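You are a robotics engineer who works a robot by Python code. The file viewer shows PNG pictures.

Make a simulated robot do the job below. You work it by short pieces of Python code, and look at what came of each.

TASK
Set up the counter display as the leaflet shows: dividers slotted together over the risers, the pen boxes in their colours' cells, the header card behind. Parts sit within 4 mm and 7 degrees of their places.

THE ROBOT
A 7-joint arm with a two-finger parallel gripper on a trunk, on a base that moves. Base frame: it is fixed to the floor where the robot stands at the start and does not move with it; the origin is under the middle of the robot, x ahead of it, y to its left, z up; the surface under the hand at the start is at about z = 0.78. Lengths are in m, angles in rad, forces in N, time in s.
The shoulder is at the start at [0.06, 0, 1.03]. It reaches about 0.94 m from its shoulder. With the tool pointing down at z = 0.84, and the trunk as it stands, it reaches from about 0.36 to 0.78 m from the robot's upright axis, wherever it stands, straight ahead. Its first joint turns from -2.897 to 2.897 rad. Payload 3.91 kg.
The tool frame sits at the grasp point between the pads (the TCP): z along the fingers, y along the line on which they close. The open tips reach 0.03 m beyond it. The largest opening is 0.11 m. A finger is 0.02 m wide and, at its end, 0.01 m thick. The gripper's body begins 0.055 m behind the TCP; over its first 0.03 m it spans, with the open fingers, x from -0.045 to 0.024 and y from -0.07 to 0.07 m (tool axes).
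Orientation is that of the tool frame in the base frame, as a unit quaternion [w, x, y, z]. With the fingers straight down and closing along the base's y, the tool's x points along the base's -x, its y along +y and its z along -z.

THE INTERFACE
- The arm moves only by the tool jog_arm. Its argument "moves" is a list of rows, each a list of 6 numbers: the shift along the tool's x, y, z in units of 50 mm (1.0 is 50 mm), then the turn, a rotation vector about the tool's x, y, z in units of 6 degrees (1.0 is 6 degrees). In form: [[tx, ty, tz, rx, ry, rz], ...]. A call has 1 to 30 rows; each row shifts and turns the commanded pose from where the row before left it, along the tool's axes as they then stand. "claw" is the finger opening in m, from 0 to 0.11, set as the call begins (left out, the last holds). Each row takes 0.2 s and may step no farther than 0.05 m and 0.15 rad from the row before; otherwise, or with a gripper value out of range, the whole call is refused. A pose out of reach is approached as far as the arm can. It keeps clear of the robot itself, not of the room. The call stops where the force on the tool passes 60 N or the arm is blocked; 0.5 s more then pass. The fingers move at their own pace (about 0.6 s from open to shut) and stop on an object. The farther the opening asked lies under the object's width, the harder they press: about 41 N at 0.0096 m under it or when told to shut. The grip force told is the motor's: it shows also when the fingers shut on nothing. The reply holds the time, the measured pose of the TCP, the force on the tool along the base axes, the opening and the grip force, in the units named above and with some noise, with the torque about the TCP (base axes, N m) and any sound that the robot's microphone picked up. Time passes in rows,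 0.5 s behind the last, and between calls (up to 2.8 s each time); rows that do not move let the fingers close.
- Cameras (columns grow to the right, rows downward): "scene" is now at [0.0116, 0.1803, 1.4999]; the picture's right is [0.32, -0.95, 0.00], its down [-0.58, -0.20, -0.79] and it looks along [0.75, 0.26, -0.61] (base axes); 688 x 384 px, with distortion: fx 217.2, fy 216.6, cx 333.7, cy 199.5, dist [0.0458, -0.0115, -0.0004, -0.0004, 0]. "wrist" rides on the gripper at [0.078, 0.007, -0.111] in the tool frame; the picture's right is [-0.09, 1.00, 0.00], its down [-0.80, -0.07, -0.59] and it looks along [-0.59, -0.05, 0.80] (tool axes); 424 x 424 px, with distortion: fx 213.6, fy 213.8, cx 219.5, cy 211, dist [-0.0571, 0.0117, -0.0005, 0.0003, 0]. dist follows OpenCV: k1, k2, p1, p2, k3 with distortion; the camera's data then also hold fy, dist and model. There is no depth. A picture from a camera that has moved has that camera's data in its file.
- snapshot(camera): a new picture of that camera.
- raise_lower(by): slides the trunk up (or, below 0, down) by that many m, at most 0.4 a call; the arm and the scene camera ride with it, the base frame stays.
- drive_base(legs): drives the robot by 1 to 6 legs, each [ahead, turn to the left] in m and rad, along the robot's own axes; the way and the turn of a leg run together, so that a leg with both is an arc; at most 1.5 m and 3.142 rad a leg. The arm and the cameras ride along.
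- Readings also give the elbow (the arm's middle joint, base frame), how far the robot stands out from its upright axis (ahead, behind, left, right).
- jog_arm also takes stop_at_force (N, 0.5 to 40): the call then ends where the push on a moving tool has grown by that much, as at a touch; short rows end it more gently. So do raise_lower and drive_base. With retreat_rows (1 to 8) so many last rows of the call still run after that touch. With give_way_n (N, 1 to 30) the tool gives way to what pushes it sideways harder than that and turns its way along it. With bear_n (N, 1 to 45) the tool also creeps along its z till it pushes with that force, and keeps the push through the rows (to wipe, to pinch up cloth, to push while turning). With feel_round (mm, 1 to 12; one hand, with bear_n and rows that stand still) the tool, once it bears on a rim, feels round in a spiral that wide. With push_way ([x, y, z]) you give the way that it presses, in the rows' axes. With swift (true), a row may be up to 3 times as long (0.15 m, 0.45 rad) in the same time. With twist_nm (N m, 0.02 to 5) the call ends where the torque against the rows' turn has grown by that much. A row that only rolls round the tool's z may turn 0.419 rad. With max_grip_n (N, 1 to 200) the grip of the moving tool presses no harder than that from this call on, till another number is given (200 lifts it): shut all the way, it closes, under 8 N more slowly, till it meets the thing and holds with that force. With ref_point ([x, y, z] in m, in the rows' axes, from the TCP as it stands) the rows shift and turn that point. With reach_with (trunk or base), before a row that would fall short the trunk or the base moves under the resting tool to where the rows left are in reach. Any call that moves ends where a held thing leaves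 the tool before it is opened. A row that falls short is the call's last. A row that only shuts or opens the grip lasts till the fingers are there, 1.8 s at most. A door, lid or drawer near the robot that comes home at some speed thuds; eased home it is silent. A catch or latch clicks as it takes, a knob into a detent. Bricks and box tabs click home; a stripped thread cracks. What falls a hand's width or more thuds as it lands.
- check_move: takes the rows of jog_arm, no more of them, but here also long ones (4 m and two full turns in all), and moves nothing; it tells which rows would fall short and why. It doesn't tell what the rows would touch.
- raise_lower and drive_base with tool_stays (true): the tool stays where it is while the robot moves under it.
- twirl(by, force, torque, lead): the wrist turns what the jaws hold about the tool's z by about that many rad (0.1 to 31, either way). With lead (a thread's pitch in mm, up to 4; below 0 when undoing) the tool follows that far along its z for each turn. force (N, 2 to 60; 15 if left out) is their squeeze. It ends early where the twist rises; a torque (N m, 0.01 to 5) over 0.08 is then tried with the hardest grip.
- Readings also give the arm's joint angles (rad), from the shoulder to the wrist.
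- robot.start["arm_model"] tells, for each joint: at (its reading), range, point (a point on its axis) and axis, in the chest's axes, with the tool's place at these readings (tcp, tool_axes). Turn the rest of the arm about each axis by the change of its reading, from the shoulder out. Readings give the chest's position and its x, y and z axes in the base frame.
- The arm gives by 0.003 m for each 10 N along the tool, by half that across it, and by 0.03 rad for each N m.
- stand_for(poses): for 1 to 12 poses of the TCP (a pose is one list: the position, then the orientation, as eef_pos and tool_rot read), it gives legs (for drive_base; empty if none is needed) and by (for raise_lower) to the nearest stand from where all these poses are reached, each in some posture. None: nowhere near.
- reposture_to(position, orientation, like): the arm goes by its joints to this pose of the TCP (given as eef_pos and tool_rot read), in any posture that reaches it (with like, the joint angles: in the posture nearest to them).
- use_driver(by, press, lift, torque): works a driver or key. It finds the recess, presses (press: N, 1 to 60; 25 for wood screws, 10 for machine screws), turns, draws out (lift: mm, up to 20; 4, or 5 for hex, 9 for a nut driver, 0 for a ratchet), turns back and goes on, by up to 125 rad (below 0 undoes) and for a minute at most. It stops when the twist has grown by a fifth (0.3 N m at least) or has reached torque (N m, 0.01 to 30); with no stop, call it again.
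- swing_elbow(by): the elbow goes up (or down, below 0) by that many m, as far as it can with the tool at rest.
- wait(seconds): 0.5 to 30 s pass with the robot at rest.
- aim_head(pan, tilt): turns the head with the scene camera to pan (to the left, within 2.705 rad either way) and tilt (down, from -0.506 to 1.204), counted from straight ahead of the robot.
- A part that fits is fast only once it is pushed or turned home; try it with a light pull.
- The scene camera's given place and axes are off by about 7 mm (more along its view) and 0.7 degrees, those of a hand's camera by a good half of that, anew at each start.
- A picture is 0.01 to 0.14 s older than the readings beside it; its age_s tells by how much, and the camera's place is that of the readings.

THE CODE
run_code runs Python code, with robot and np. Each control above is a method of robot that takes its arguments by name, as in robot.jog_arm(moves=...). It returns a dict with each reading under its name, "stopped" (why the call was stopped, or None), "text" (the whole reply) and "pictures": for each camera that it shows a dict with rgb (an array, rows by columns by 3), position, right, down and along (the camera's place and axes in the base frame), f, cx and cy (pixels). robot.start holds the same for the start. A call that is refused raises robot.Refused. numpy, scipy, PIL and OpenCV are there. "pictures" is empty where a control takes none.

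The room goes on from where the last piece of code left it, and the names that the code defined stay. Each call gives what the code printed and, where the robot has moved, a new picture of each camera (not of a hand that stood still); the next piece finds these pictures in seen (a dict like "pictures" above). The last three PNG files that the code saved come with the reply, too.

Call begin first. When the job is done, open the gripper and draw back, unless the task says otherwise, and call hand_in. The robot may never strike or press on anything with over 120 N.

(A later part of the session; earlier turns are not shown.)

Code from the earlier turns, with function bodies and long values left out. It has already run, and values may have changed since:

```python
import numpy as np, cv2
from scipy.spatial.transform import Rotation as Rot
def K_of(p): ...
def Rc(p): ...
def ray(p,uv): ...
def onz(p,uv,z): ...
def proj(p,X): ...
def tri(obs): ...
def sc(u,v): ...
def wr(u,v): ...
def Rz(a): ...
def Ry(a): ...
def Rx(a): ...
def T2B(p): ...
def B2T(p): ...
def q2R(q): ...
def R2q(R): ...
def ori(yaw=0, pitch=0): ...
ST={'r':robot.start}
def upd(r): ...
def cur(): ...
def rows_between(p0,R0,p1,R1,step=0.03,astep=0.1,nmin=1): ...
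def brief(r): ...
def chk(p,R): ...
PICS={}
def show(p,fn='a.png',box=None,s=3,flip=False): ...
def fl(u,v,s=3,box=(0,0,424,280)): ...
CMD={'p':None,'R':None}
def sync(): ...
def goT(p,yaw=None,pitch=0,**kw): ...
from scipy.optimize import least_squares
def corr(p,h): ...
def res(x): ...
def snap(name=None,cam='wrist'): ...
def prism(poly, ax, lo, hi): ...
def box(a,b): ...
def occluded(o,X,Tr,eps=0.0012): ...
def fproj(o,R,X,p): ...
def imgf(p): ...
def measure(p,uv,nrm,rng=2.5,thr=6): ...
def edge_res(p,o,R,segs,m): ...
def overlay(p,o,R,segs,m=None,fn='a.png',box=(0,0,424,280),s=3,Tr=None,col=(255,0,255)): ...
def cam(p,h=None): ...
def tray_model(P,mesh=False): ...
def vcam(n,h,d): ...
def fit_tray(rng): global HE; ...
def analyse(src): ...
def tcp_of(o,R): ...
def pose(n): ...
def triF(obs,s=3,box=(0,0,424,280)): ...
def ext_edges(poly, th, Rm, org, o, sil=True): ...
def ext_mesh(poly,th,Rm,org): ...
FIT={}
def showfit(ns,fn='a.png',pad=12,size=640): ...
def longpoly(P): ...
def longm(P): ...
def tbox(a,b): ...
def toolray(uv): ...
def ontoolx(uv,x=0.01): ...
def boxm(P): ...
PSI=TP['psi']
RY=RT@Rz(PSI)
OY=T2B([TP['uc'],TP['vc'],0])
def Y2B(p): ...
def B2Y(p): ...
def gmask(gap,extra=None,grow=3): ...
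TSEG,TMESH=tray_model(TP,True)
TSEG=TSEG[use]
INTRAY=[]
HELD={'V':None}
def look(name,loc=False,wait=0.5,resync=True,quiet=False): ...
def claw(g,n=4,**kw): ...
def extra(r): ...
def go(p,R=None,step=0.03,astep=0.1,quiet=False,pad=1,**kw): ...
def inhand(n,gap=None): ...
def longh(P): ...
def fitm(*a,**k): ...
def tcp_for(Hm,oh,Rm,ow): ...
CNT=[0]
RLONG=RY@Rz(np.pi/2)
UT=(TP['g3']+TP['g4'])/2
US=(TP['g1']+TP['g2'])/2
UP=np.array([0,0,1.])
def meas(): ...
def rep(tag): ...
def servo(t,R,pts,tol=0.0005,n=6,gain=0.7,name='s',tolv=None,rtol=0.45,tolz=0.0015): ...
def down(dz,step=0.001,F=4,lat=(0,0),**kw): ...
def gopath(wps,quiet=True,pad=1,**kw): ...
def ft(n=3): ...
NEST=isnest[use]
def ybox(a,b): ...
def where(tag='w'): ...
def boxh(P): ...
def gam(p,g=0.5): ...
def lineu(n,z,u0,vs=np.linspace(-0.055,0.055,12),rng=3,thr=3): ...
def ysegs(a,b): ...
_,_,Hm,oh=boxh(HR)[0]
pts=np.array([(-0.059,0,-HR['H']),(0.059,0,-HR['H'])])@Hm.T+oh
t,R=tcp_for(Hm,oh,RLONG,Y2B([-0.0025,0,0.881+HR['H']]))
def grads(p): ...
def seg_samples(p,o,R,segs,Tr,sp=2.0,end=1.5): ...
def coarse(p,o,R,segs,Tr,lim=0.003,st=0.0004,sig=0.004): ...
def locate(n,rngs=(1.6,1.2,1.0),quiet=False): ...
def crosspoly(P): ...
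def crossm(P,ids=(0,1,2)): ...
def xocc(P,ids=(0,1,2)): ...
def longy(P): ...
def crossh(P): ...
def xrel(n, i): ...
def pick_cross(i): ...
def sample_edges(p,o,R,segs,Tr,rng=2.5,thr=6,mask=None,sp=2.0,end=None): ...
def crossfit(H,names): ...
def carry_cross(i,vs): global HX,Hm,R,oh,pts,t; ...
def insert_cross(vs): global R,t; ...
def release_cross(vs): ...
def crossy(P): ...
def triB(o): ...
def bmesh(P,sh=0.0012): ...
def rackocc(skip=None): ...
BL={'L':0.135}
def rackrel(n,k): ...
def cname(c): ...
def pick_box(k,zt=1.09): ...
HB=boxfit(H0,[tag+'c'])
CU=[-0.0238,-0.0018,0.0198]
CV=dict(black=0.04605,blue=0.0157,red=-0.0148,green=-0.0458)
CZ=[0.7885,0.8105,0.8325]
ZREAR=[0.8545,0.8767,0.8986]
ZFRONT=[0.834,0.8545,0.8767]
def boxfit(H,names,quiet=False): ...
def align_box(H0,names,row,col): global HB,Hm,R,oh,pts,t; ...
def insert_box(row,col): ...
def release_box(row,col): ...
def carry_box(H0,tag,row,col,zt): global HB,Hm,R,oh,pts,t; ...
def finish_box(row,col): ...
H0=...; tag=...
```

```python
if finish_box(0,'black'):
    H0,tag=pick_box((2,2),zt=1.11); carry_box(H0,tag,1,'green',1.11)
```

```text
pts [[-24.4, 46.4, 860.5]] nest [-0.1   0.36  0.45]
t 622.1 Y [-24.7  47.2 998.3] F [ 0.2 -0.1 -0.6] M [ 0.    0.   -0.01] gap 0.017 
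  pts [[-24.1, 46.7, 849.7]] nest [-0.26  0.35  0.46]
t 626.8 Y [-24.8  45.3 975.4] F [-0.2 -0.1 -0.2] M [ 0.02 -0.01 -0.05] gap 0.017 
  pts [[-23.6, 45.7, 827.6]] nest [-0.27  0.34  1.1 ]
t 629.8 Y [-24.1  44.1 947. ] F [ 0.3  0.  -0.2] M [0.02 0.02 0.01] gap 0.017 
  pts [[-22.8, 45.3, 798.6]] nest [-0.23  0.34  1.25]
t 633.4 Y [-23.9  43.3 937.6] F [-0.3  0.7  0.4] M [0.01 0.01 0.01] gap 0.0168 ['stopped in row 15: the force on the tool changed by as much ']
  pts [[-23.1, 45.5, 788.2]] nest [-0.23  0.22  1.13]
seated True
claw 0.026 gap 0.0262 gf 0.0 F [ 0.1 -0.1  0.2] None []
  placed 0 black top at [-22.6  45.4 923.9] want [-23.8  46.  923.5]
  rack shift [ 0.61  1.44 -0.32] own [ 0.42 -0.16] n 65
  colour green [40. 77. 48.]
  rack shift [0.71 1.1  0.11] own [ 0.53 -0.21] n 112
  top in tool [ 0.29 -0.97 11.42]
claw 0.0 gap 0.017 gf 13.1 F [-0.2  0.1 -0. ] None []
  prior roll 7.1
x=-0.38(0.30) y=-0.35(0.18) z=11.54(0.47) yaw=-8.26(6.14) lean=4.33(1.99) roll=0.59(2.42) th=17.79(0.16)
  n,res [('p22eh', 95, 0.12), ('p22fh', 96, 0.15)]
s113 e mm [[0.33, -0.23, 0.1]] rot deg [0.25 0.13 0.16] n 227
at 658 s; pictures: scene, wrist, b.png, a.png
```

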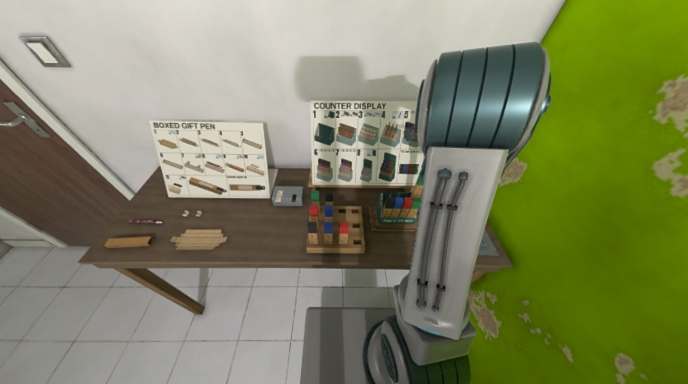

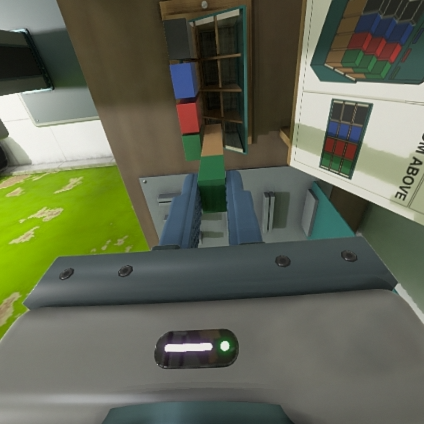

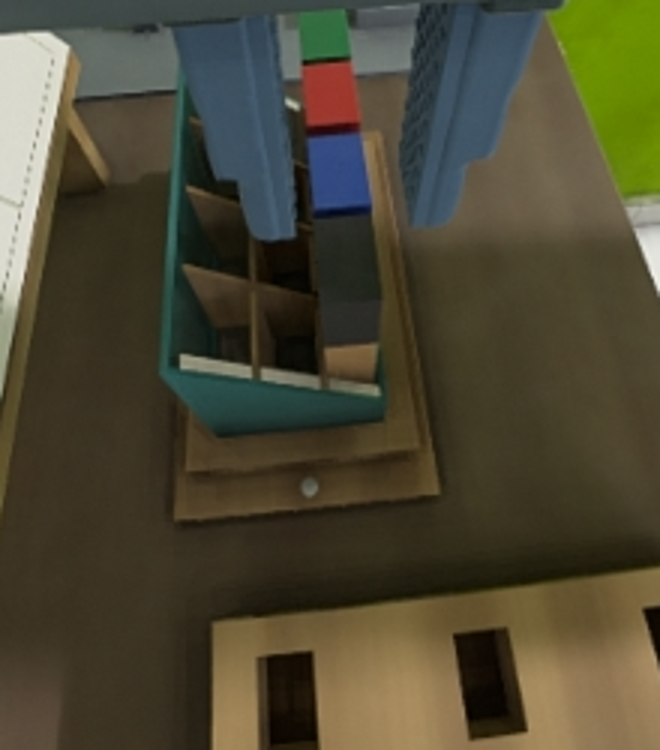

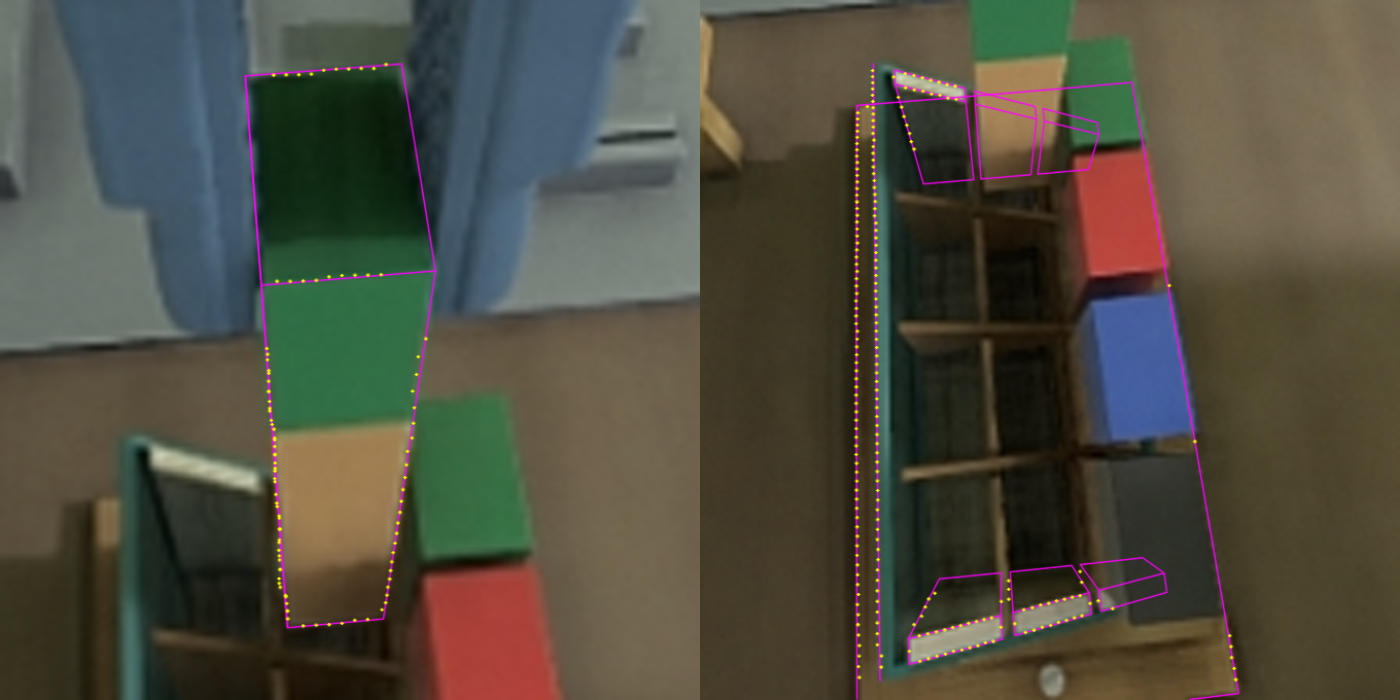

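```python
if finish_box(1,'green'):
    H0,tag=pick_box((0,2),zt=1.11); carry_box(H0,tag,1,'red',1.11)
```

```text
pts [[-1.7, -46.0, 882.8]] nest [-0.26  0.41  0.07]
t 660.3 Y [  -1.1  -46.3 1018.4] F [-0.  -0.2 -0.5] M [-0.03 -0.01  0.02] gap 0.017 
  pts [[-2.0, -45.9, 872.4]] nest [-0.34  0.3   0.19]
t 664.9 Y [ -1.5 -46.3 993. ] F [ 0.1  0.3 -0.3] M [ 0.02 -0.01  0.01] gap 0.017 
  pts [[-2.3, -45.8, 846.5]] nest [-0.29  0.37  1.15]
t 667.6 Y [ -1.4 -46.5 967.6] F [-0.2 -0.1  0.1] M [0.02 0.01 0.01] gap 0.017 
  pts [[1.7, -45.9, 819.6]] nest [0.02 0.51 0.64]
seated False
at 668 s; pictures: scene, wrist, b.png
```

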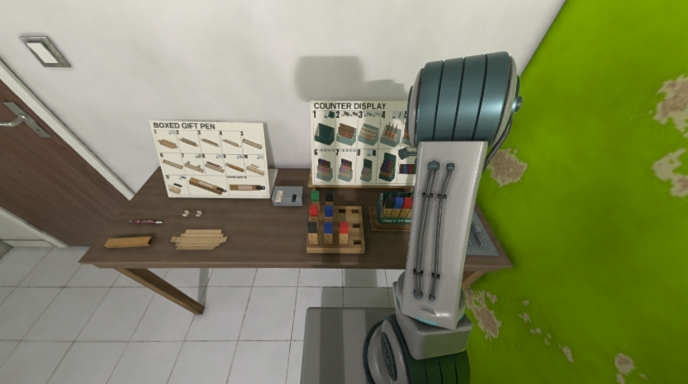

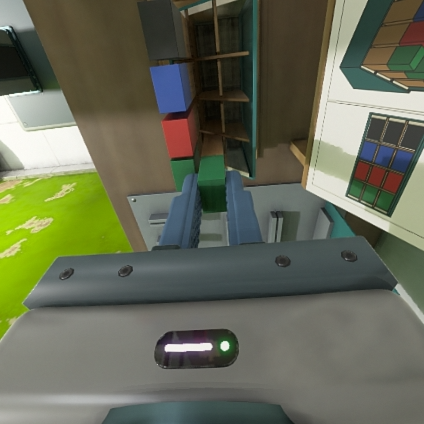

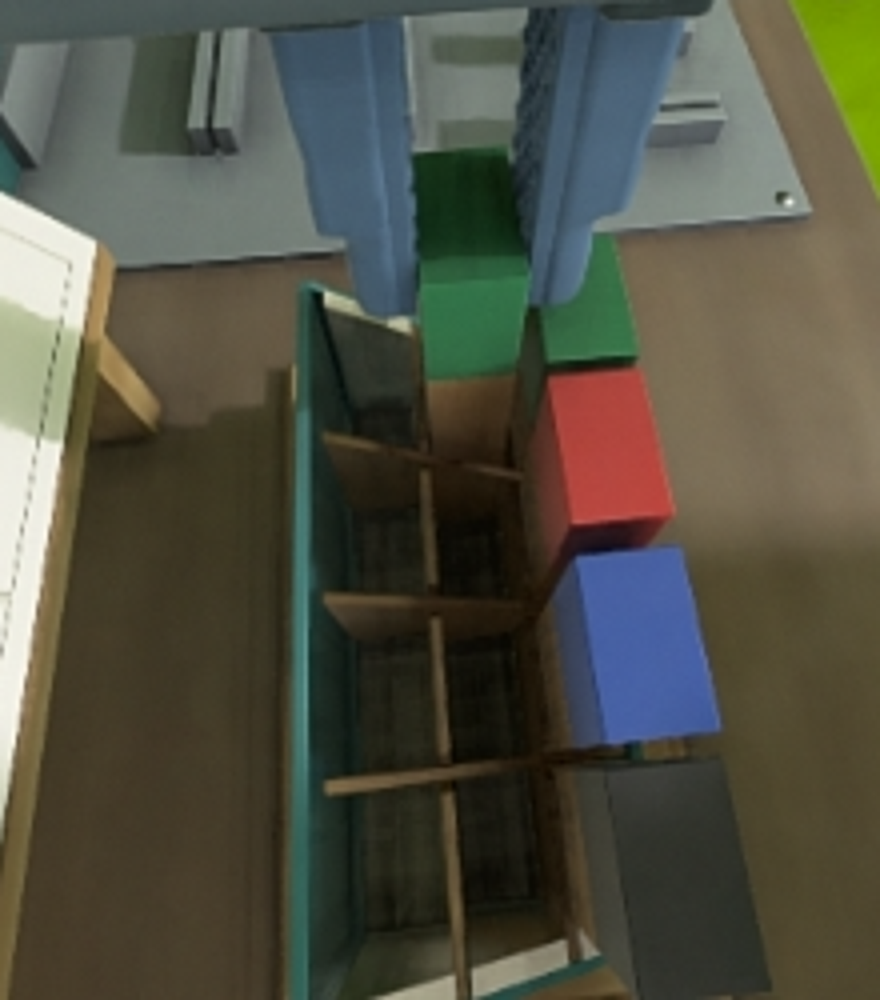

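```python
XS=[[(0.0329,-0.0645,0.8986),(0.0329,0.0645,0.8986)]]
for u_,z_ in((US,0.8545),(UT,0.8767)):
    for a_,b_ in((-0.06,-0.034),(-0.027,-0.003),(0.004,0.027),(0.034,0.06)):
        XS+=[[(u_+s_,a_,z_),(u_+s_,b_,z_)] for s_ in(-0.001,0.001)]
for v_ in(0.0307,0.0006,-0.0302):
    XS+=[[(-0.032,v_+s_,0.8356),(0.029,v_+s_,0.8966)] for s_ in(-0.001,0.001)]
XS=np.array(XS)@RY.T+OY
TRAYD=np.array([-0.00025,0.0004,0.0003])
def locate(n,rngs=(1.6,1.2,1.0),quiet=False):
    p=PICS[n]; o0,R0=cam(p); d=np.r_[np.zeros(6),TRAYD]; Tr=np.concatenate([TMESH]+INTRAY)
    vc=lambda d:(o0+d[:3],Rot.from_rotvec(d[3:6]).as_matrix()@R0)
    def sg(d):
        S_=TSEG.copy(); S_[NEST]=(S_[NEST]-OY)@Rz(d[8]).T+OY+RY@[d[6],d[7],0]; return S_
    d[:3]=coarse(p,o0,R0,np.concatenate([sg(d),XS]),Tr,lim=0.0024,sig=0.003)
    for rng in rngs:
        m=sample_edges(p,*vc(d),sg(d),Tr,rng=rng,thr=5)
        def f(x):
            e=edge_res(p,*vc(x),sg(x),m)/max(0.3,rng/4)
            return np.r_[0.4*np.sign(e)*np.sqrt(np.log1p(e*e)),(x[:3]-RY@[x[6],x[7],0])/0.0007,x[3:6]/np.array([.0008,.0008,.0012]),(x[6:]-TRAYD)/np.array([.0003,.0003,.002])]
        s=least_squares(f,d,x_scale=0.001); d=s.x
    p['loc']=vc(d); p['nest']=d[6:]; FIT[n]=(p,*vc(d),sg(d),m); p['tcp']=tcp_of(*vc(d))
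    if not quiet or np.linalg.norm(d[:3])>0.0025: print('loc',n,'n',len(m[0]),'res',round(float(np.median(abs(edge_res(p,*vc(d),sg(d),m)))),2),'d',np.round(B2T(d[:3])*1000,2),np.round(np.degrees(B2T(d[3:6])),2),'nest',np.round(d[6:]*1000,2))
if finish_box(1,'green'):
    H0,tag=pick_box((0,2),zt=1.11); carry_box(H0,tag,1,'red',1.11)
```

```text
pts [[-1.1, -46.3, 819.5]] nest [-0.25  0.53  1.42]
t 671.1 Y [ -1.2 -46.5 957.1] F [ 0.2 -0.3  1.2] M [-0.04 -0.01  0.  ] gap 0.017 ['stopped in row 15: the force on the tool changed by as much ']
  pts [[-1.9, -46.1, 810.5]] nest [-0.92  0.23  0.08]
seated True
claw 0.026 gap 0.0259 gf 0.0 F [-0.  -0.1  0.4] None []
  placed 1 green top at [ -1.7 -45.7 946.7] want [ -1.8 -45.8 945.5]
  rack shift [ 0.8   0.02 -1.73] own [-0.02 -0.  ] n 90
  colour red [108.  37.  34.]
  rack shift [ 0.15 -0.61  1.01] own [-0.07  0.07] n 108
  top in tool [-0.77 -1.13 11.58]
claw 0.0 gap 0.0171 gf 14.8 F [0.  0.  0.2] None []
  prior roll -2.7
x=-1.37(0.30) y=-0.29(0.19) z=11.87(0.47) yaw=-3.37(6.29) lean=6.81(2.02) roll=-4.46(2.41) th=17.83(0.16)
  n,res [('p02eh', 98, 0.13), ('p02fh', 99, 0.14)]
s121 e mm [[0.62, -0.81, -1.19]] rot deg [ 0.28 -0.06 -0.09] n 242
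s122 e mm [[-0.39, 0.24, 0.28]] rot deg [ 0.21 -0.13 -0.13] n 244
at 698 s; pictures: scene, wrist, b.png, a.png
```

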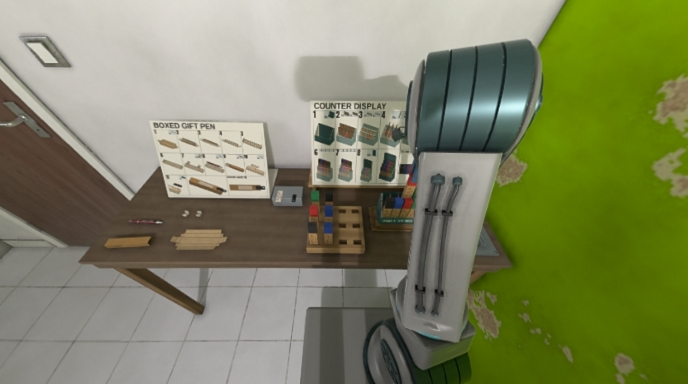

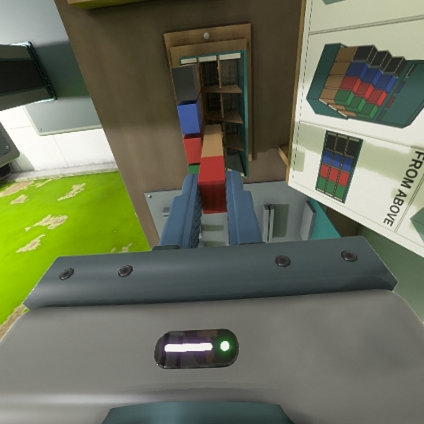

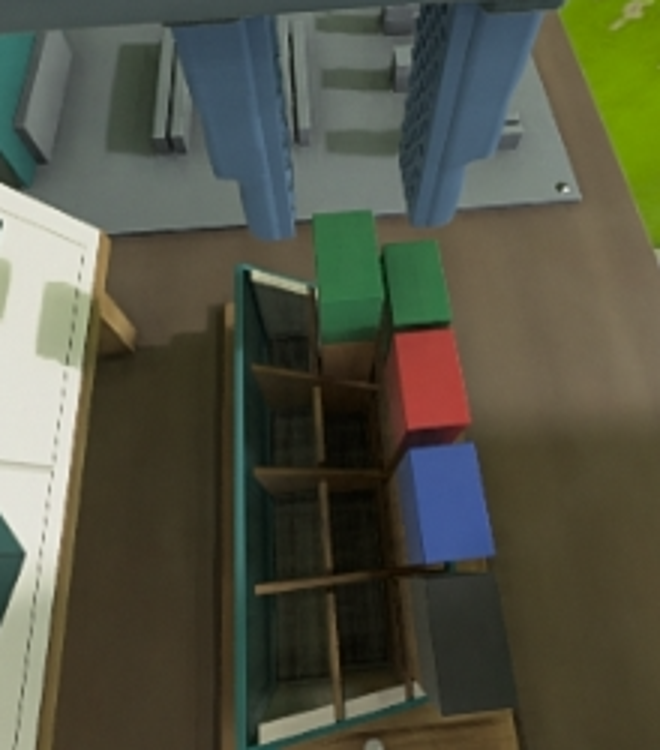

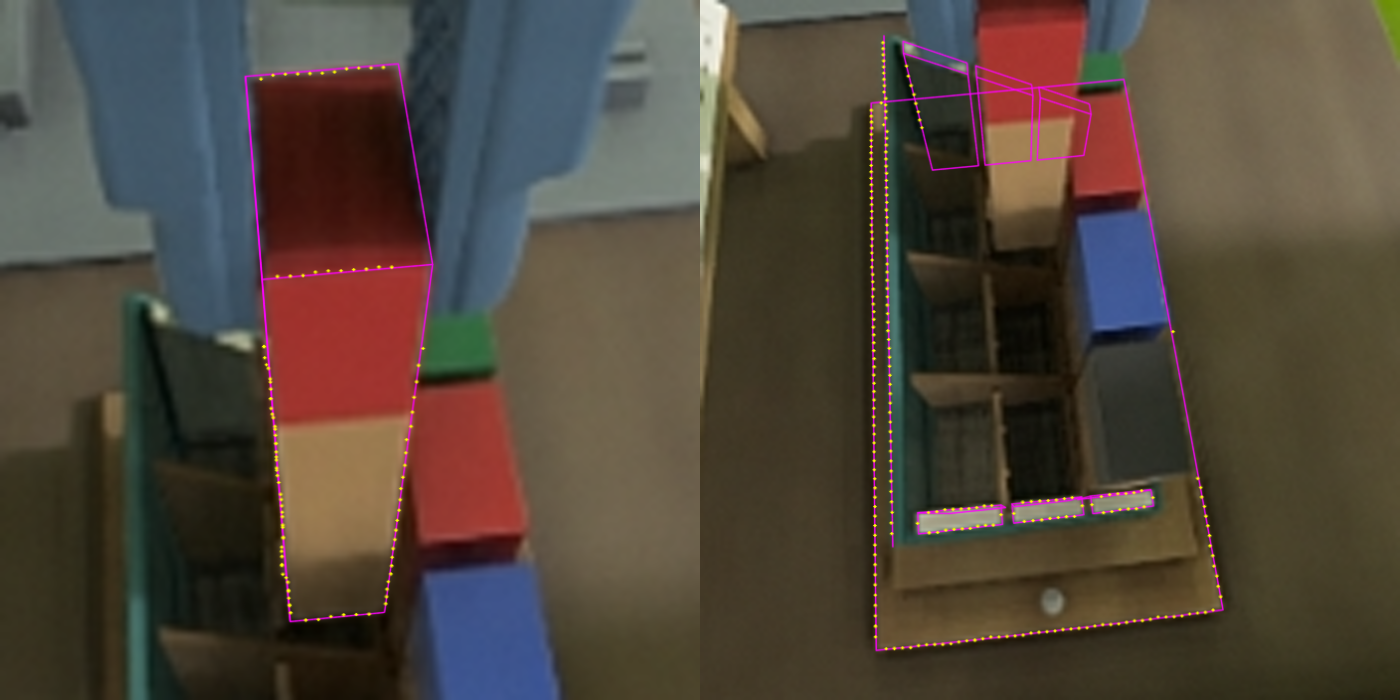

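```python
if finish_box(1,'red'):
    H0,tag=pick_box((0,1),zt=1.11); carry_box(H0,tag,1,'blue',1.11)
```

```text
pts [[-2.4, -14.6, 883.0]] nest [-0.45  0.45  0.4 ]
t 700.8 Y [  -2.7  -14.  1018.4] F [ 0.3  0.2 -0.4] M [ 0.    0.01 -0.02] gap 0.0171 
  pts [[-1.8, -14.0, 872.4]] nest [-0.38  0.37 -0.46]
t 705.9 Y [ -0.4 -15.1 994. ] F [ 0.  -0.1 -0.4] M [-0.01  0.    0.  ] gap 0.0171 
  pts [[-1.5, -15.2, 848.2]] nest [-0.53  0.49  0.54]
t 708.7 Y [ -2.5 -15.3 964.8] F [-0.6 -0.1 -0.3] M [-0.03 -0.02  0.01] gap 0.0171 
  pts [[-2.1, -15.5, 818.5]] nest [-0.65  0.36  1.01]
t 711.9 Y [ -1.9 -15.9 956.3] F [0.1 0.7 1.4] M [ 0.02  0.04 -0.01] gap 0.0171 ['stopped in row 13: the force on the tool changed by as much ']
  pts [[-1.4, -15.6, 811.4]] nest [-0.82  0.57  0.08]
seated True
claw 0.026 gap 0.026 gf 0.1 F [-0.1 -0.2  0.2] None []
  placed 1 red top at [ -1.4 -15.6 947.3] want [ -1.8 -14.8 945.5]
  rack shift [ 0.09  0.72 -0.01] own [0.12 0.06] n 90
  colour blue [37. 49. 93.]
  rack shift [0.83 0.39 0.38] own [-0.04 -0.03] n 119
  top in tool [-1.63 -0.61 10.85]
  rack shift [ 0.41 -0.75 -0.41] own [ 0.02 -0.01] n 124
  top in tool [ 0.23 -0.98 11.64]
claw 0.0 gap 0.017 gf 15.6 F [ 0.1 -0.   0. ] None []
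  prior roll -8.1
x=-0.22(0.30) y=-0.10(0.20) z=11.94(0.50) yaw=-6.02(6.85) lean=0.95(2.13) roll=-5.65(2.49) th=17.95(0.17)
  n,res [('p01eh', 97, 0.16), ('p01fh', 97, 0.22)]
s129 e mm [[0.25, -0.1, -0.01]] rot deg [ 0.04 -0.18 -0.19] n 208
at 738 s; pictures: scene, wrist, b.png, a.png
```

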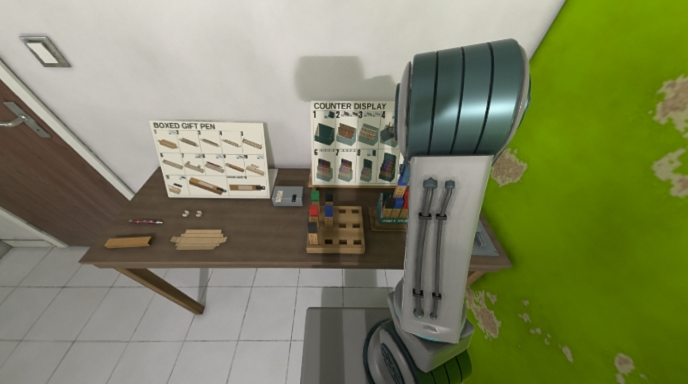

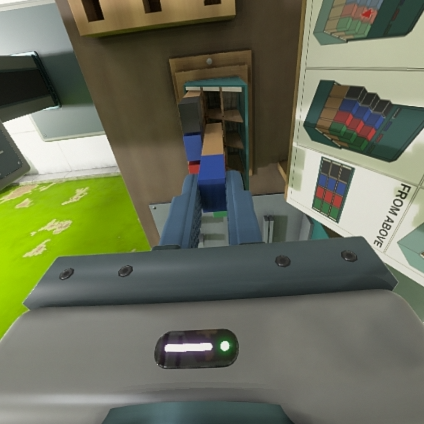

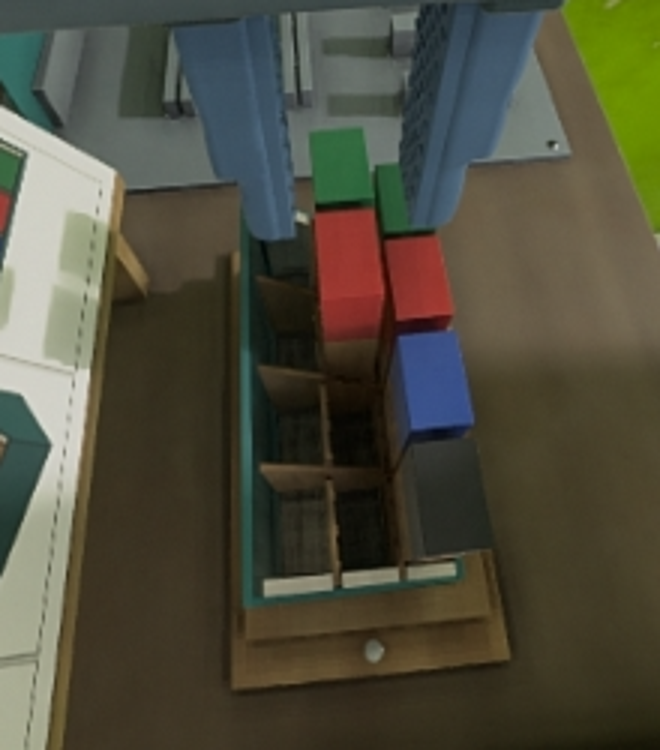

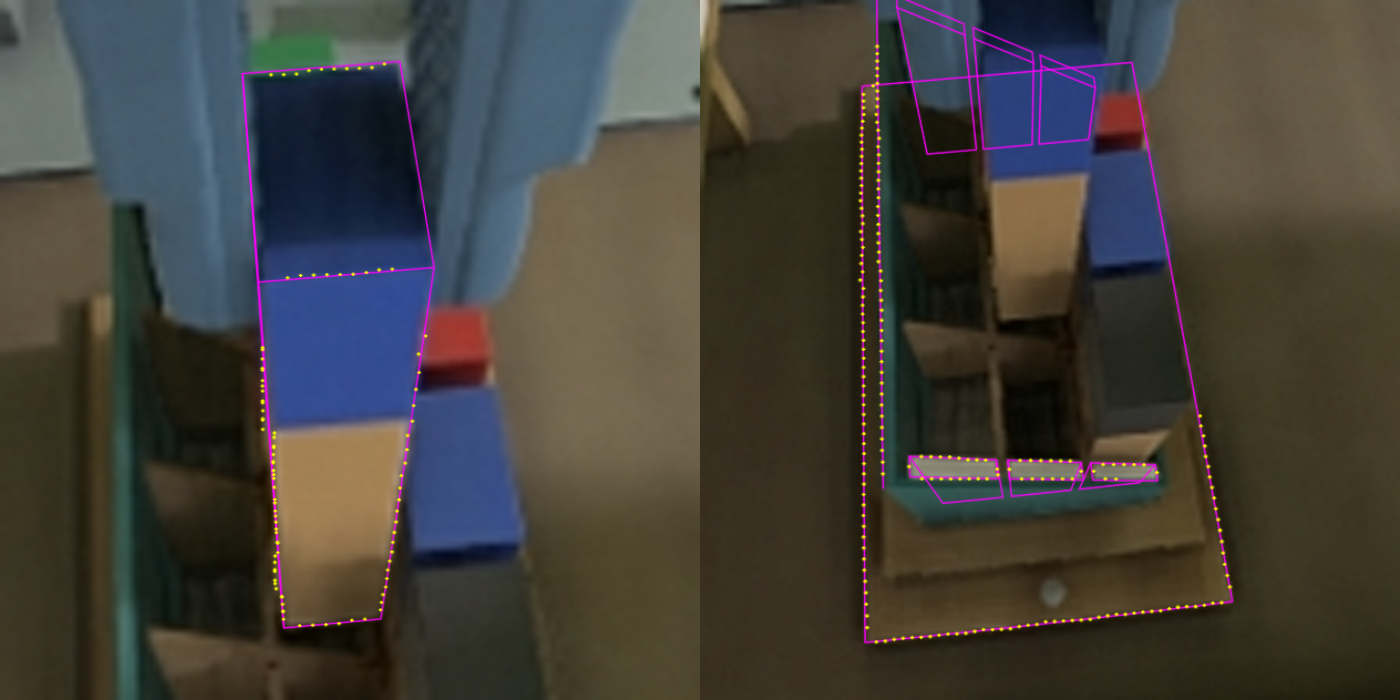

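```python
if finish_box(1,'blue'):
    H0,tag=pick_box((2,1),zt=1.11); carry_box(H0,tag,1,'black',1.11)
```

```text
pts [[-1.7, 15.6, 882.7]] nest [-0.45  0.37  1.13]
t 740.8 Y [  -2.1   15.6 1017.3] F [-0.1 -0.1 -0.1] M [ 0.01  0.02 -0.01] gap 0.017 
  pts [[-2.0, 15.8, 871.6]] nest [-0.56  0.45  0.01]
t 745.2 Y [ -1.2  16.3 993.3] F [ 0.1 -0.2 -0.3] M [-0.02 -0.01 -0.01] gap 0.017 
  pts [[-1.0, 15.8, 846.9]] nest [-0.3   0.34  0.93]
t 748.0 Y [ -2.   14.6 965.3] F [-0.1 -0.1  0. ] M [-0.01 -0.01  0.  ] gap 0.017 
  pts [[-1.6, 15.5, 820.2]] nest [-0.49  0.47  0.99]
t 751.4 Y [ -2.4  15.8 958. ] F [0.4 0.  0.8] M [ 0.03 -0.01 -0.04] gap 0.017 ['stopped in row 14: the force on the tool changed by as much ']
  pts [[-2.1, 15.8, 810.8]] nest [-0.66  0.43 -0.66]
seated True
claw 0.026 gap 0.0257 gf 0.2 F [-0.1 -0.  -0. ] None []
  placed 1 blue top at [ -2.2  16.1 946.5] want [ -1.8  15.7 945.5]
  rack shift [-1.07  0.93 -0.51] own [0.04 0.13] n 57
  colour black [40. 39. 35.]
  rack shift [ 0.69  0.47 -0.39] own [0.01 0.03] n 71
  top in tool [ 0.38  0.36 10.24]
  rack shift [ 0.02  0.49 -0.32] own [0.02 0.16] n 76
  top in tool [ 0.15 -0.14 11.61]
claw 0.0 gap 0.0169 gf 15.3 F [ 0.1 -0.   0.2] None []
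  prior roll 0.4
x=0.50(0.29) y=-0.02(0.20) z=12.16(0.47) yaw=-6.30(9.23) lean=5.52(2.25) roll=0.21(2.41) th=17.93(0.17)
  n,res [('p21eh', 72, 0.09), ('p21fh', 70, 0.11)]
s136 e mm [[-0.41, 0.58, -0.07]] rot deg [ 0.15 -0.06 -0.35] n 176
at 777 s; pictures: scene, wrist, b.png, a.png
```

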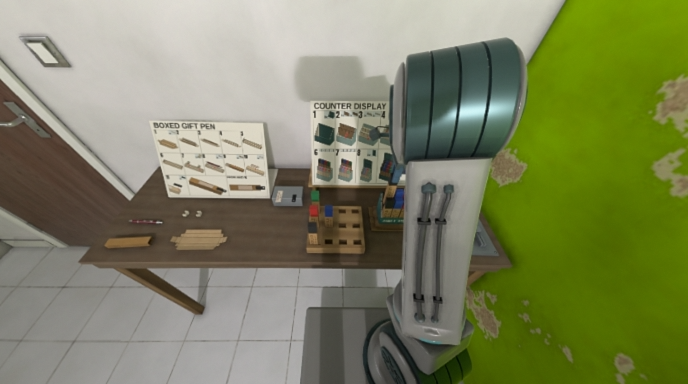

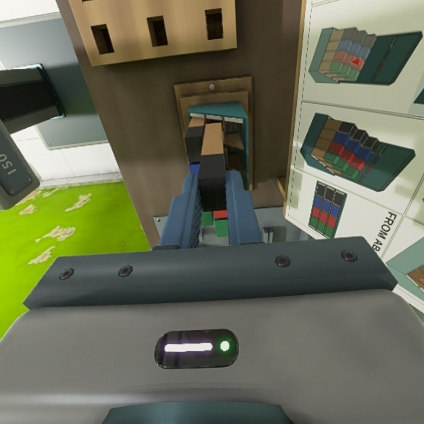

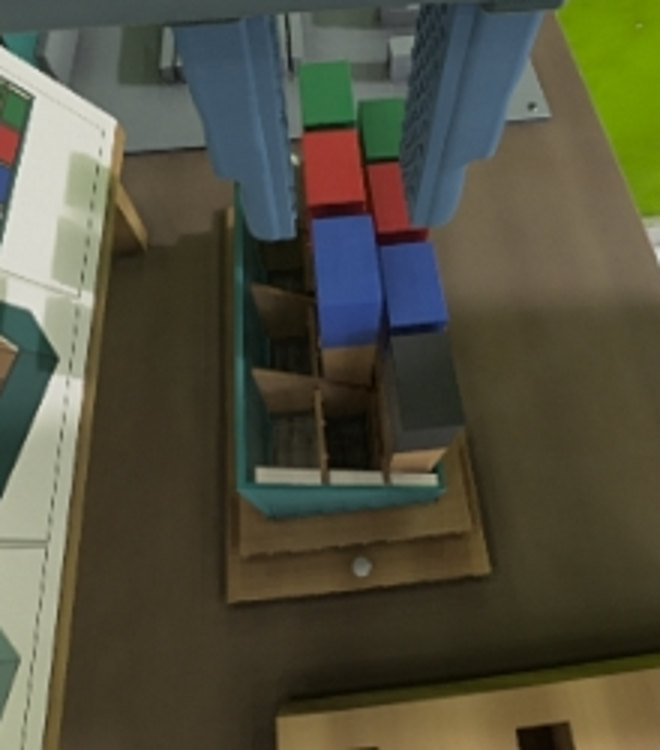

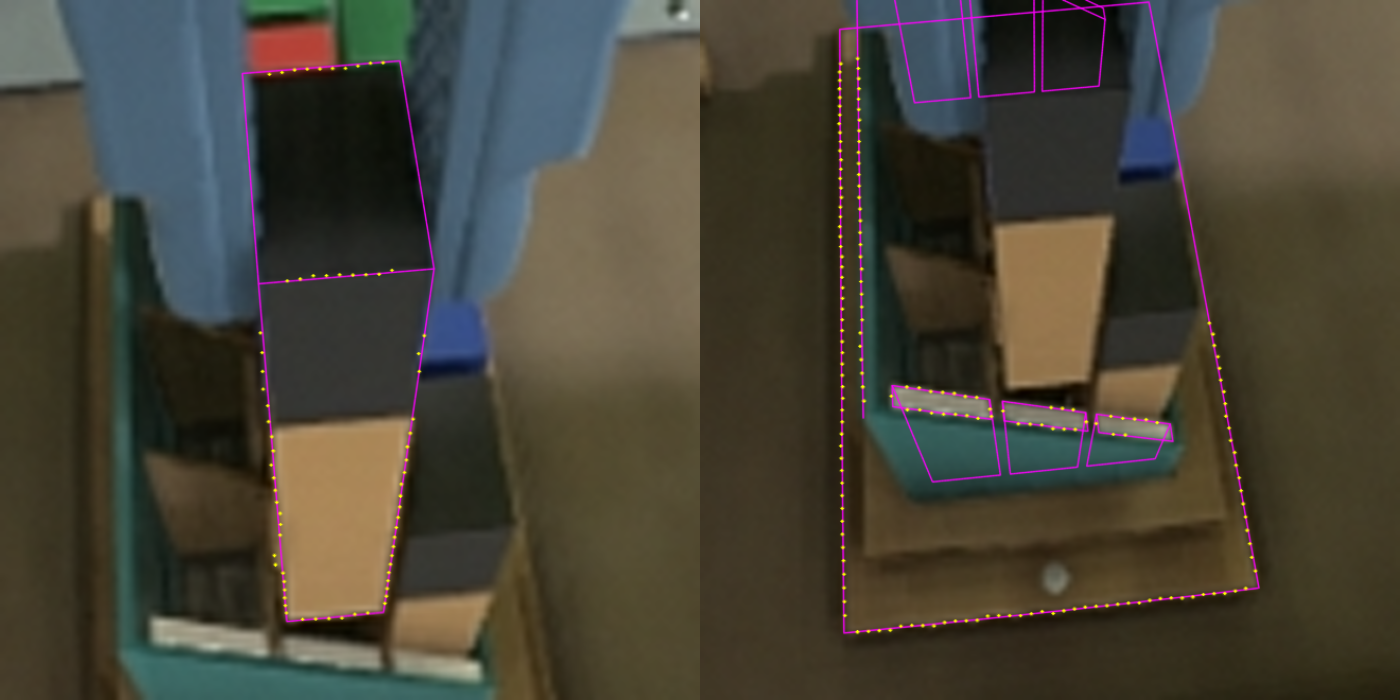

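```python
if finish_box(1,'black'):
    claw(0.08)
    gopath([(Y2B([0.018,-0.045,0.995]),ori(-np.pi/2+PSI),0.02)],pad=2)
    p=look('h1',loc=True)
    print(lineu('h1',0.8325,0.0300,vs=np.array([-0.055,-0.045,-0.02,-0.01,0.01,0.02,0.04,0.05,0.056]),rng=2,thr=1.5))
    overlay(gam(p),*pose('h1'),ysegs((0.0121,-0.059,0.8325),(0.0303,0.059)),None,'a.png',(165,10,265,190),7);
```

```text
pts [[-2.4, 46.6, 882.6]] nest [-0.3   0.4   0.33]
t 780.0 Y [  -3.3   44.3 1019.5] F [ 0.1 -0.1 -0.1] M [-0.02 -0.03  0.01] gap 0.0169 
  pts [[-2.1, 45.6, 872.8]] nest [-0.53  0.46  0.5 ]
t 784.6 Y [ -1.9  43.7 996.4] F [ 0.1  0.1 -0.1] M [ 0.01  0.02 -0.02] gap 0.0169 
  pts [[-1.3, 45.9, 847.4]] nest [-0.34  0.47  0.27]
t 787.4 Y [ -2.9  45.5 965.8] F [ 0.1 -0.2 -0.5] M [0.   0.01 0.01] gap 0.0169 
  pts [[-2.1, 47.0, 819.5]] nest [-0.66  0.45  0.81]
t 790.9 Y [ -3.4  44.9 956.9] F [0.8 1.1 1.2] M [ 0.09 -0.04  0.03] gap 0.0171 ['stopped in row 15: the force on the tool changed by as much ']
  pts [[-2.4, 46.6, 810.5]] nest [-0.59  0.49  0.78]
seated True
claw 0.026 gap 0.0261 gf 0.1 F [-0.  -0.1  0.3] None []
  placed 1 black top at [ -2.   46.5 945.3] want [ -1.8  46.  945.5]
claw 0.08 gap 0.0803 gf 0.0 F [-0.  -0.2  0.1] None []
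loc h1 n 234 res 0.13 d [-2.43 -0.29  0.18] [-0.01  0.04 -0.02] nest [-0.52  0.34 -0.03]
look h1 T [650.3 -72.2 996.3] Y [ 17.9 -45.3 996.3] vs cmd [-0.1 -0.3  1.3] [-0.14 -0.24 -0.01] F [0.04, 0.0, 0.32]
[27.7 30.8 30.5 31.1 30.1 30.3 30.3 30.2 29.8]
at 799 s; pictures: scene, wrist, b.png, a.png
```

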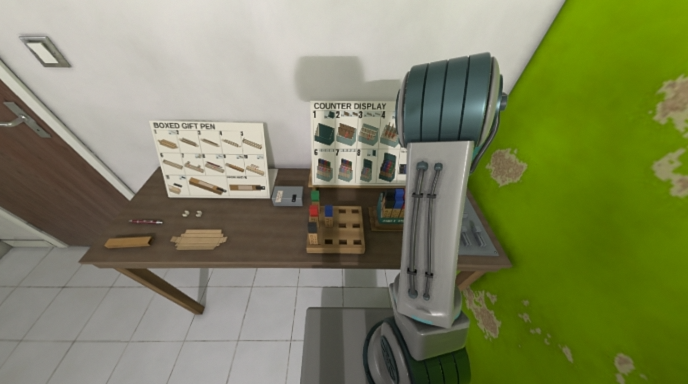

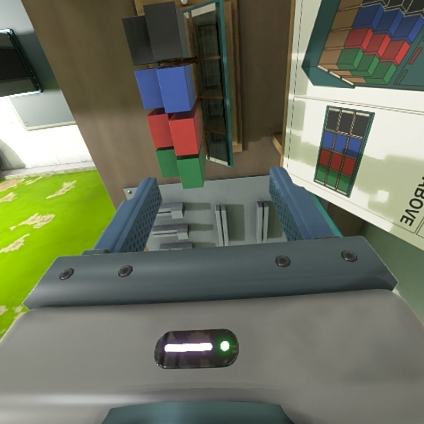

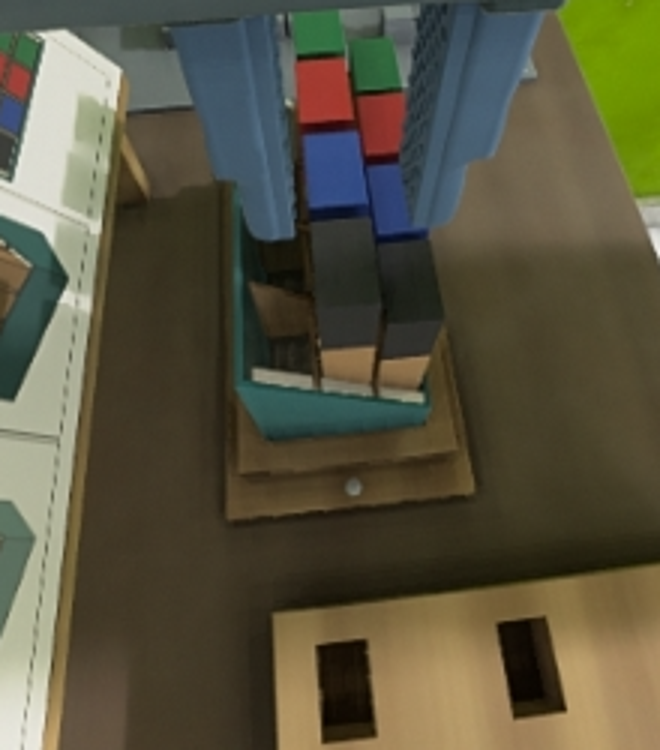

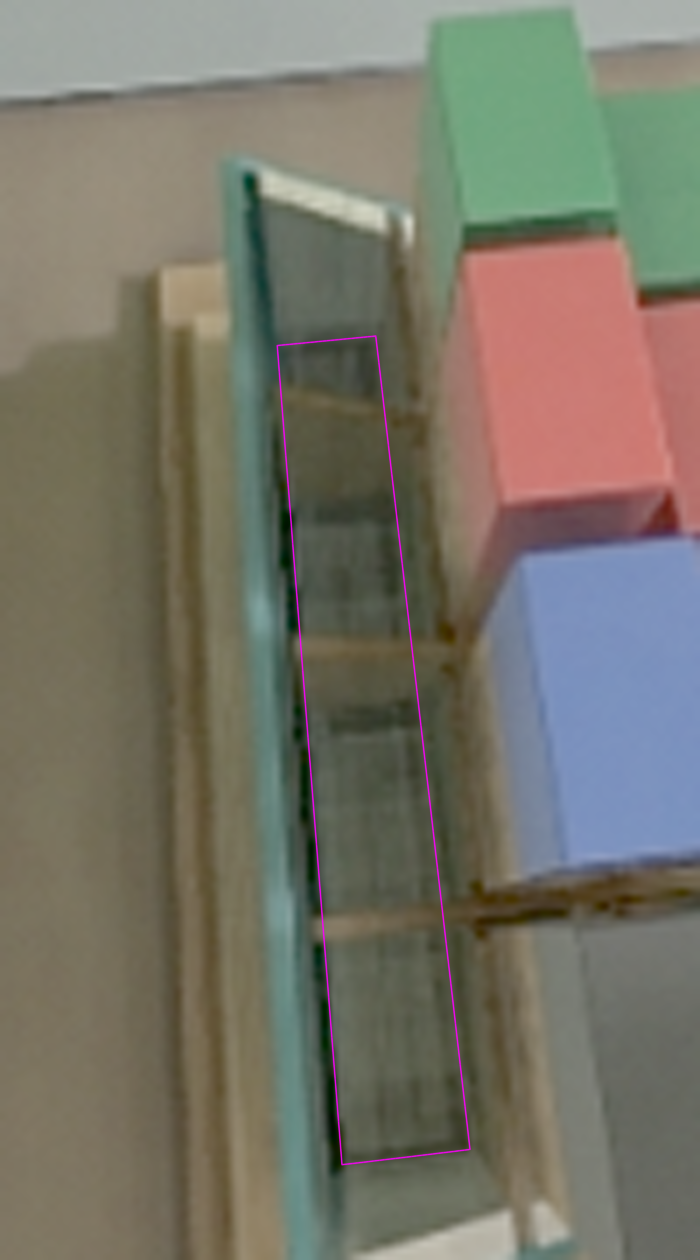

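```python
CU[2]=0.0200; CZ[1]=0.811; CZ[2]=0.833
H0,tag=pick_box((2,0),zt=1.135); carry_box(H0,tag,2,'green',1.135)
```

```text
rack shift [0.34 0.72 0.02] own [0.02 0.01] n 98
  colour green [ 56. 115.  74.]
  rack shift [-0.54 -0.12 -0.03] own [-0.05 -0.29] n 131
  top in tool [-0.42 -1.54 11.08]
  rack shift [-0.61  0.    0.8 ] own [-0.01 -0.18] n 131
  top in tool [-0.78  0.11 12.1 ]
claw 0.0 gap 0.0172 gf 15.5 F [-0.1  0.  -0. ] None []
  prior roll 3.8
x=-1.49(0.29) y=-0.38(0.20) z=12.10(0.45) yaw=-11.19(6.72) lean=-1.58(2.13) roll=-3.02(2.37) th=17.96(0.17)
  n,res [('p20eh', 99, 0.18), ('p20fh', 98, 0.16)]
s143 e mm [[0.73, 0.58, 0.83]] rot deg [-0.   -0.14 -0.37] n 189
s144 e mm [[-0.32, -0.45, -0.26]] rot deg [ 0.14 -0.18 -0.37] n 182
at 823 s; pictures: scene, wrist, a.png
```

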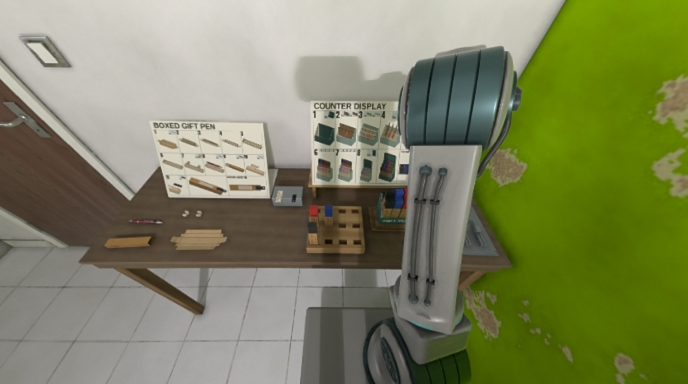

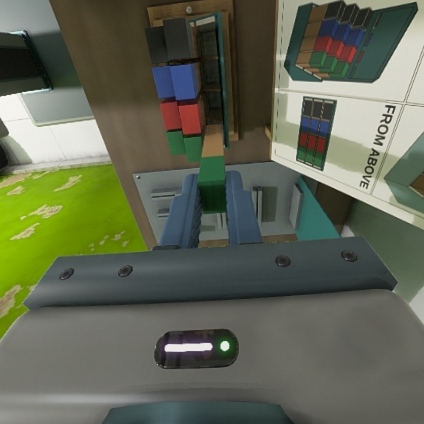

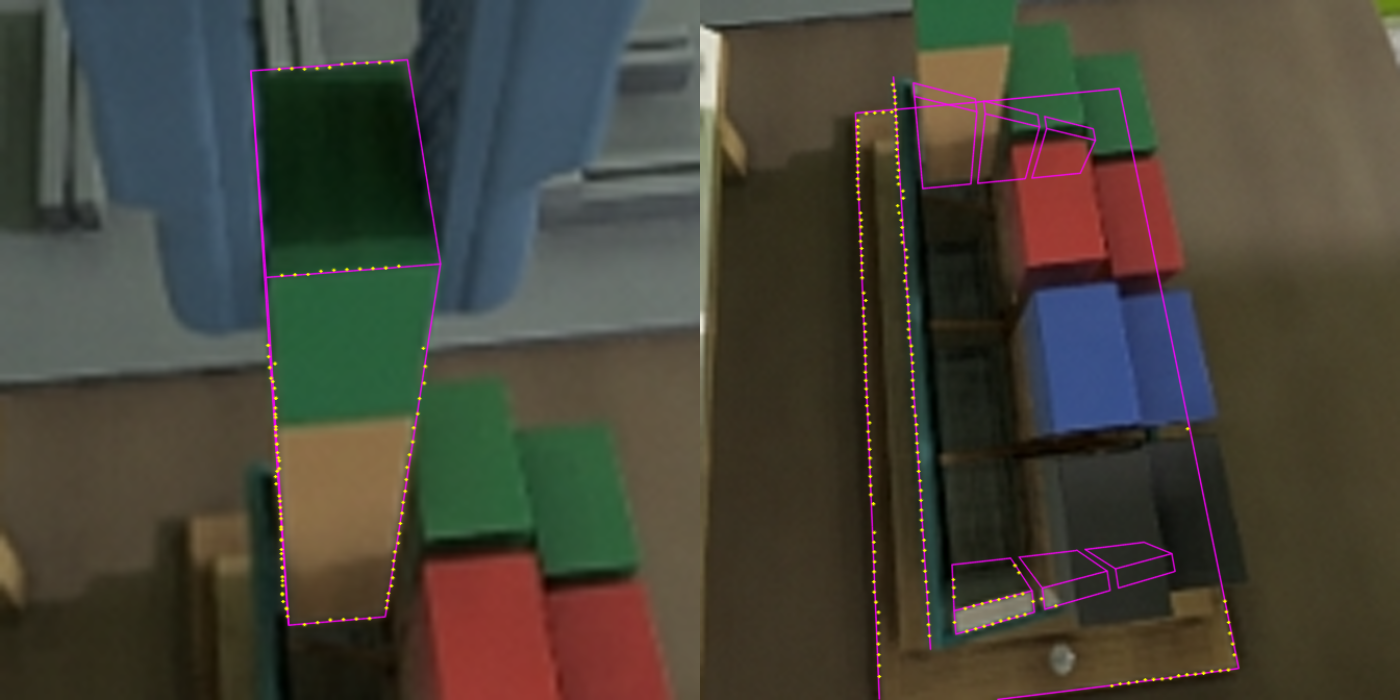

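```python
def locate(n,rngs=(1.6,1.2,1.0),quiet=False):
    p=PICS[n]; o0,R0=cam(p); d=np.r_[np.zeros(6),TRAYD]; Tr=np.concatenate([TMESH]+INTRAY)
    vc=lambda d:(o0+d[:3],Rot.from_rotvec(d[3:6]).as_matrix()@R0)
    def sg(d):
        S_=TSEG.copy(); S_[NEST]=(S_[NEST]-OY)@Rz(d[8]).T+OY+RY@[d[6],d[7],0]; return S_
    d[:3]=coarse(p,o0,R0,np.concatenate([sg(d),XS]),Tr,lim=0.0024,sig=0.003)
    for rng in rngs:
        m=sample_edges(p,*vc(d),sg(d),Tr,rng=rng,thr=5)
        def f(x):
            e=edge_res(p,*vc(x),sg(x),m)/max(0.3,rng/4)
            return np.r_[0.4*np.sign(e)*np.sqrt(np.log1p(e*e)),(x[:3]-RY@[x[6],x[7],0])/0.0007,x[3:6]/np.array([.0008,.0008,.0012]),(x[6:]-TRAYD)/np.array([.0003,.0003,.002])]
        s=least_squares(f,d,x_scale=0.001); d=s.x
    C=np.linalg.inv(s.jac.T@s.jac)[:3,:3]; p['sd']=np.sqrt(np.diag(RY.T@C@RY))
    p['loc']=vc(d); p['nest']=d[6:]; FIT[n]=(p,*vc(d),sg(d),m); p['tcp']=tcp_of(*vc(d))
    if not quiet or np.linalg.norm(d[:3])>0.003: print('loc',n,'n',len(m[0]),'res',round(float(np.median(abs(edge_res(p,*vc(d),sg(d),m)))),2),'d',np.round(B2T(d[:3])*1000,2),np.round(np.degrees(B2T(d[3:6])),2),'nest',np.round(d[6:]*1000,2),'sd',np.round(p['sd']*1000,2))
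def where(tag='w'):
    CNT[0]+=1; p=look('%s%d'%(tag,CNT[0]),loc=True,resync=False,quiet=True,wait=0); tm,Rm=p['tcp']; X=B2Y(pts@Rm.T+tm); print('  pts',np.round(X*1000,1).tolist(),'sd',np.round(p['sd']*1000,2)); ST['last']=p; return X
def insert_box(row,col):
    stops=0
    for it in range(14):
        X=where(); z=X[0,2]; sd=ST['last']['sd']; eu=(CU[row]-X[0,0])*(sd[0]<0.00042); ev=(CV[col]-X[0,1])*(sd[1]<0.00042)
        lat=(0.7*eu*(abs(eu)>0.0005),0.7*ev*(abs(ev)>0.0005))
        if max(abs(eu),abs(ev))>0.003: return False
        if any(lat) and z>ZFRONT[row]+0.003: gopath([(CMD['p']+RY@[lat[0],lat[1],0],CMD['R'],0.001)],pad=1); lat=(0,0)
        if row==2 and z>0.890: r=down(z-0.885,step=0.0012,F=3,lat=lat)
        elif z>ZFRONT[row]-0.002: r=down(z-(ZFRONT[row]-0.006),step=0.0013,F=3,lat=lat)
        elif z>CZ[row]+0.014: r=down(z-CZ[row]-0.009,step=0.003,F=4,lat=lat)
        else:
            if any(lat): gopath([(CMD['p']+RY@[lat[0],lat[1],0],CMD['R'],0.001)],pad=1)
            r=down(z-CZ[row]+0.006,step=0.0008,F=3)
            if r['stopped']:
                X=where()
                if X[0,2]<CZ[row]+0.003: return True
        if r['stopped']:
            stops+=1; gopath([(CMD['p']-0.0015*UP,CMD['R'],0.0007)],pad=2); F,M=ft(2)
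            if np.linalg.norm(F)>1.2 or stops>2: where(); return False
    return False
if finish_box(2,'green'):
    H0,tag=pick_box((1,0),zt=1.135); carry_box(H0,tag,2,'red',1.135)
```

```text
pts [[19.7, -46.2, 904.3]] sd [0.23 0.26 0.63]
t 827.3 Y [  19.4  -44.6 1033.1] F [-0.  -0.1  0. ] M [-0.01 -0.02 -0.01] gap 0.0172 
  pts [[19.6, -44.9, 886.3]] sd [0.21 0.25 0.58]
t 831.2 Y [  20.7  -44.4 1017.2] F [ 0.   0.1 -0.6] M [0.03 0.02 0.01] gap 0.0171 
  pts [[20.7, -46.5, 869.6]] sd [0.19 0.24 0.64]
t 834.0 Y [ 19.  -44.4 990.3] F [-0.   0.3 -0.1] M [-0.01  0.   -0.01] gap 0.0171 
  pts [[19.4, -45.3, 843.5]] sd [0.17 0.21 0.56]
t 838.2 Y [ 20.2 -43.8 979.4] F [0.4 0.2 0.7] M [-0.02  0.03  0.02] gap 0.0171 ['stopped in row 16: the force on the tool changed by as much ']
  pts [[20.0, -44.8, 832.8]] sd [0.16 0.2  0.55]
seated True
claw 0.026 gap 0.026 gf 0.2 F [ 0.1 -0.2  0.2] None []
  placed 2 green top at [ 20.2 -43.8 968.6] want [ 20.  -45.8 968. ]
  rack shift [0.46 0.04 0.39] own [-0.31 -0.08] n 92
  colour red [131.  43.  38.]
  rack shift [ 0.14  1.25 -0.45] own [-0.11 -0.02] n 130
  top in tool [ 1.1  -0.41 11.93]
claw 0.0 gap 0.0172 gf 15.4 F [-0.1  0.1  0.2] None []
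  prior roll -0.9
x=0.25(0.31) y=-0.14(0.18) z=12.00(0.47) yaw=-5.77(6.02) lean=2.71(1.94) roll=-6.52(2.47) th=18.00(0.16)
  n,res [('p10eh', 99, 0.14), ('p10fh', 99, 0.16)]
s151 e mm [[0.76, -0.03, -1.23]] rot deg [ 0.18 -0.31  0.49] n 199
s152 e mm [[-0.16, -0.01, -0.01]] rot deg [ 0.26 -0.36 -0.03] n 204
at 866 s; pictures: scene, wrist, b.png, a.png
```

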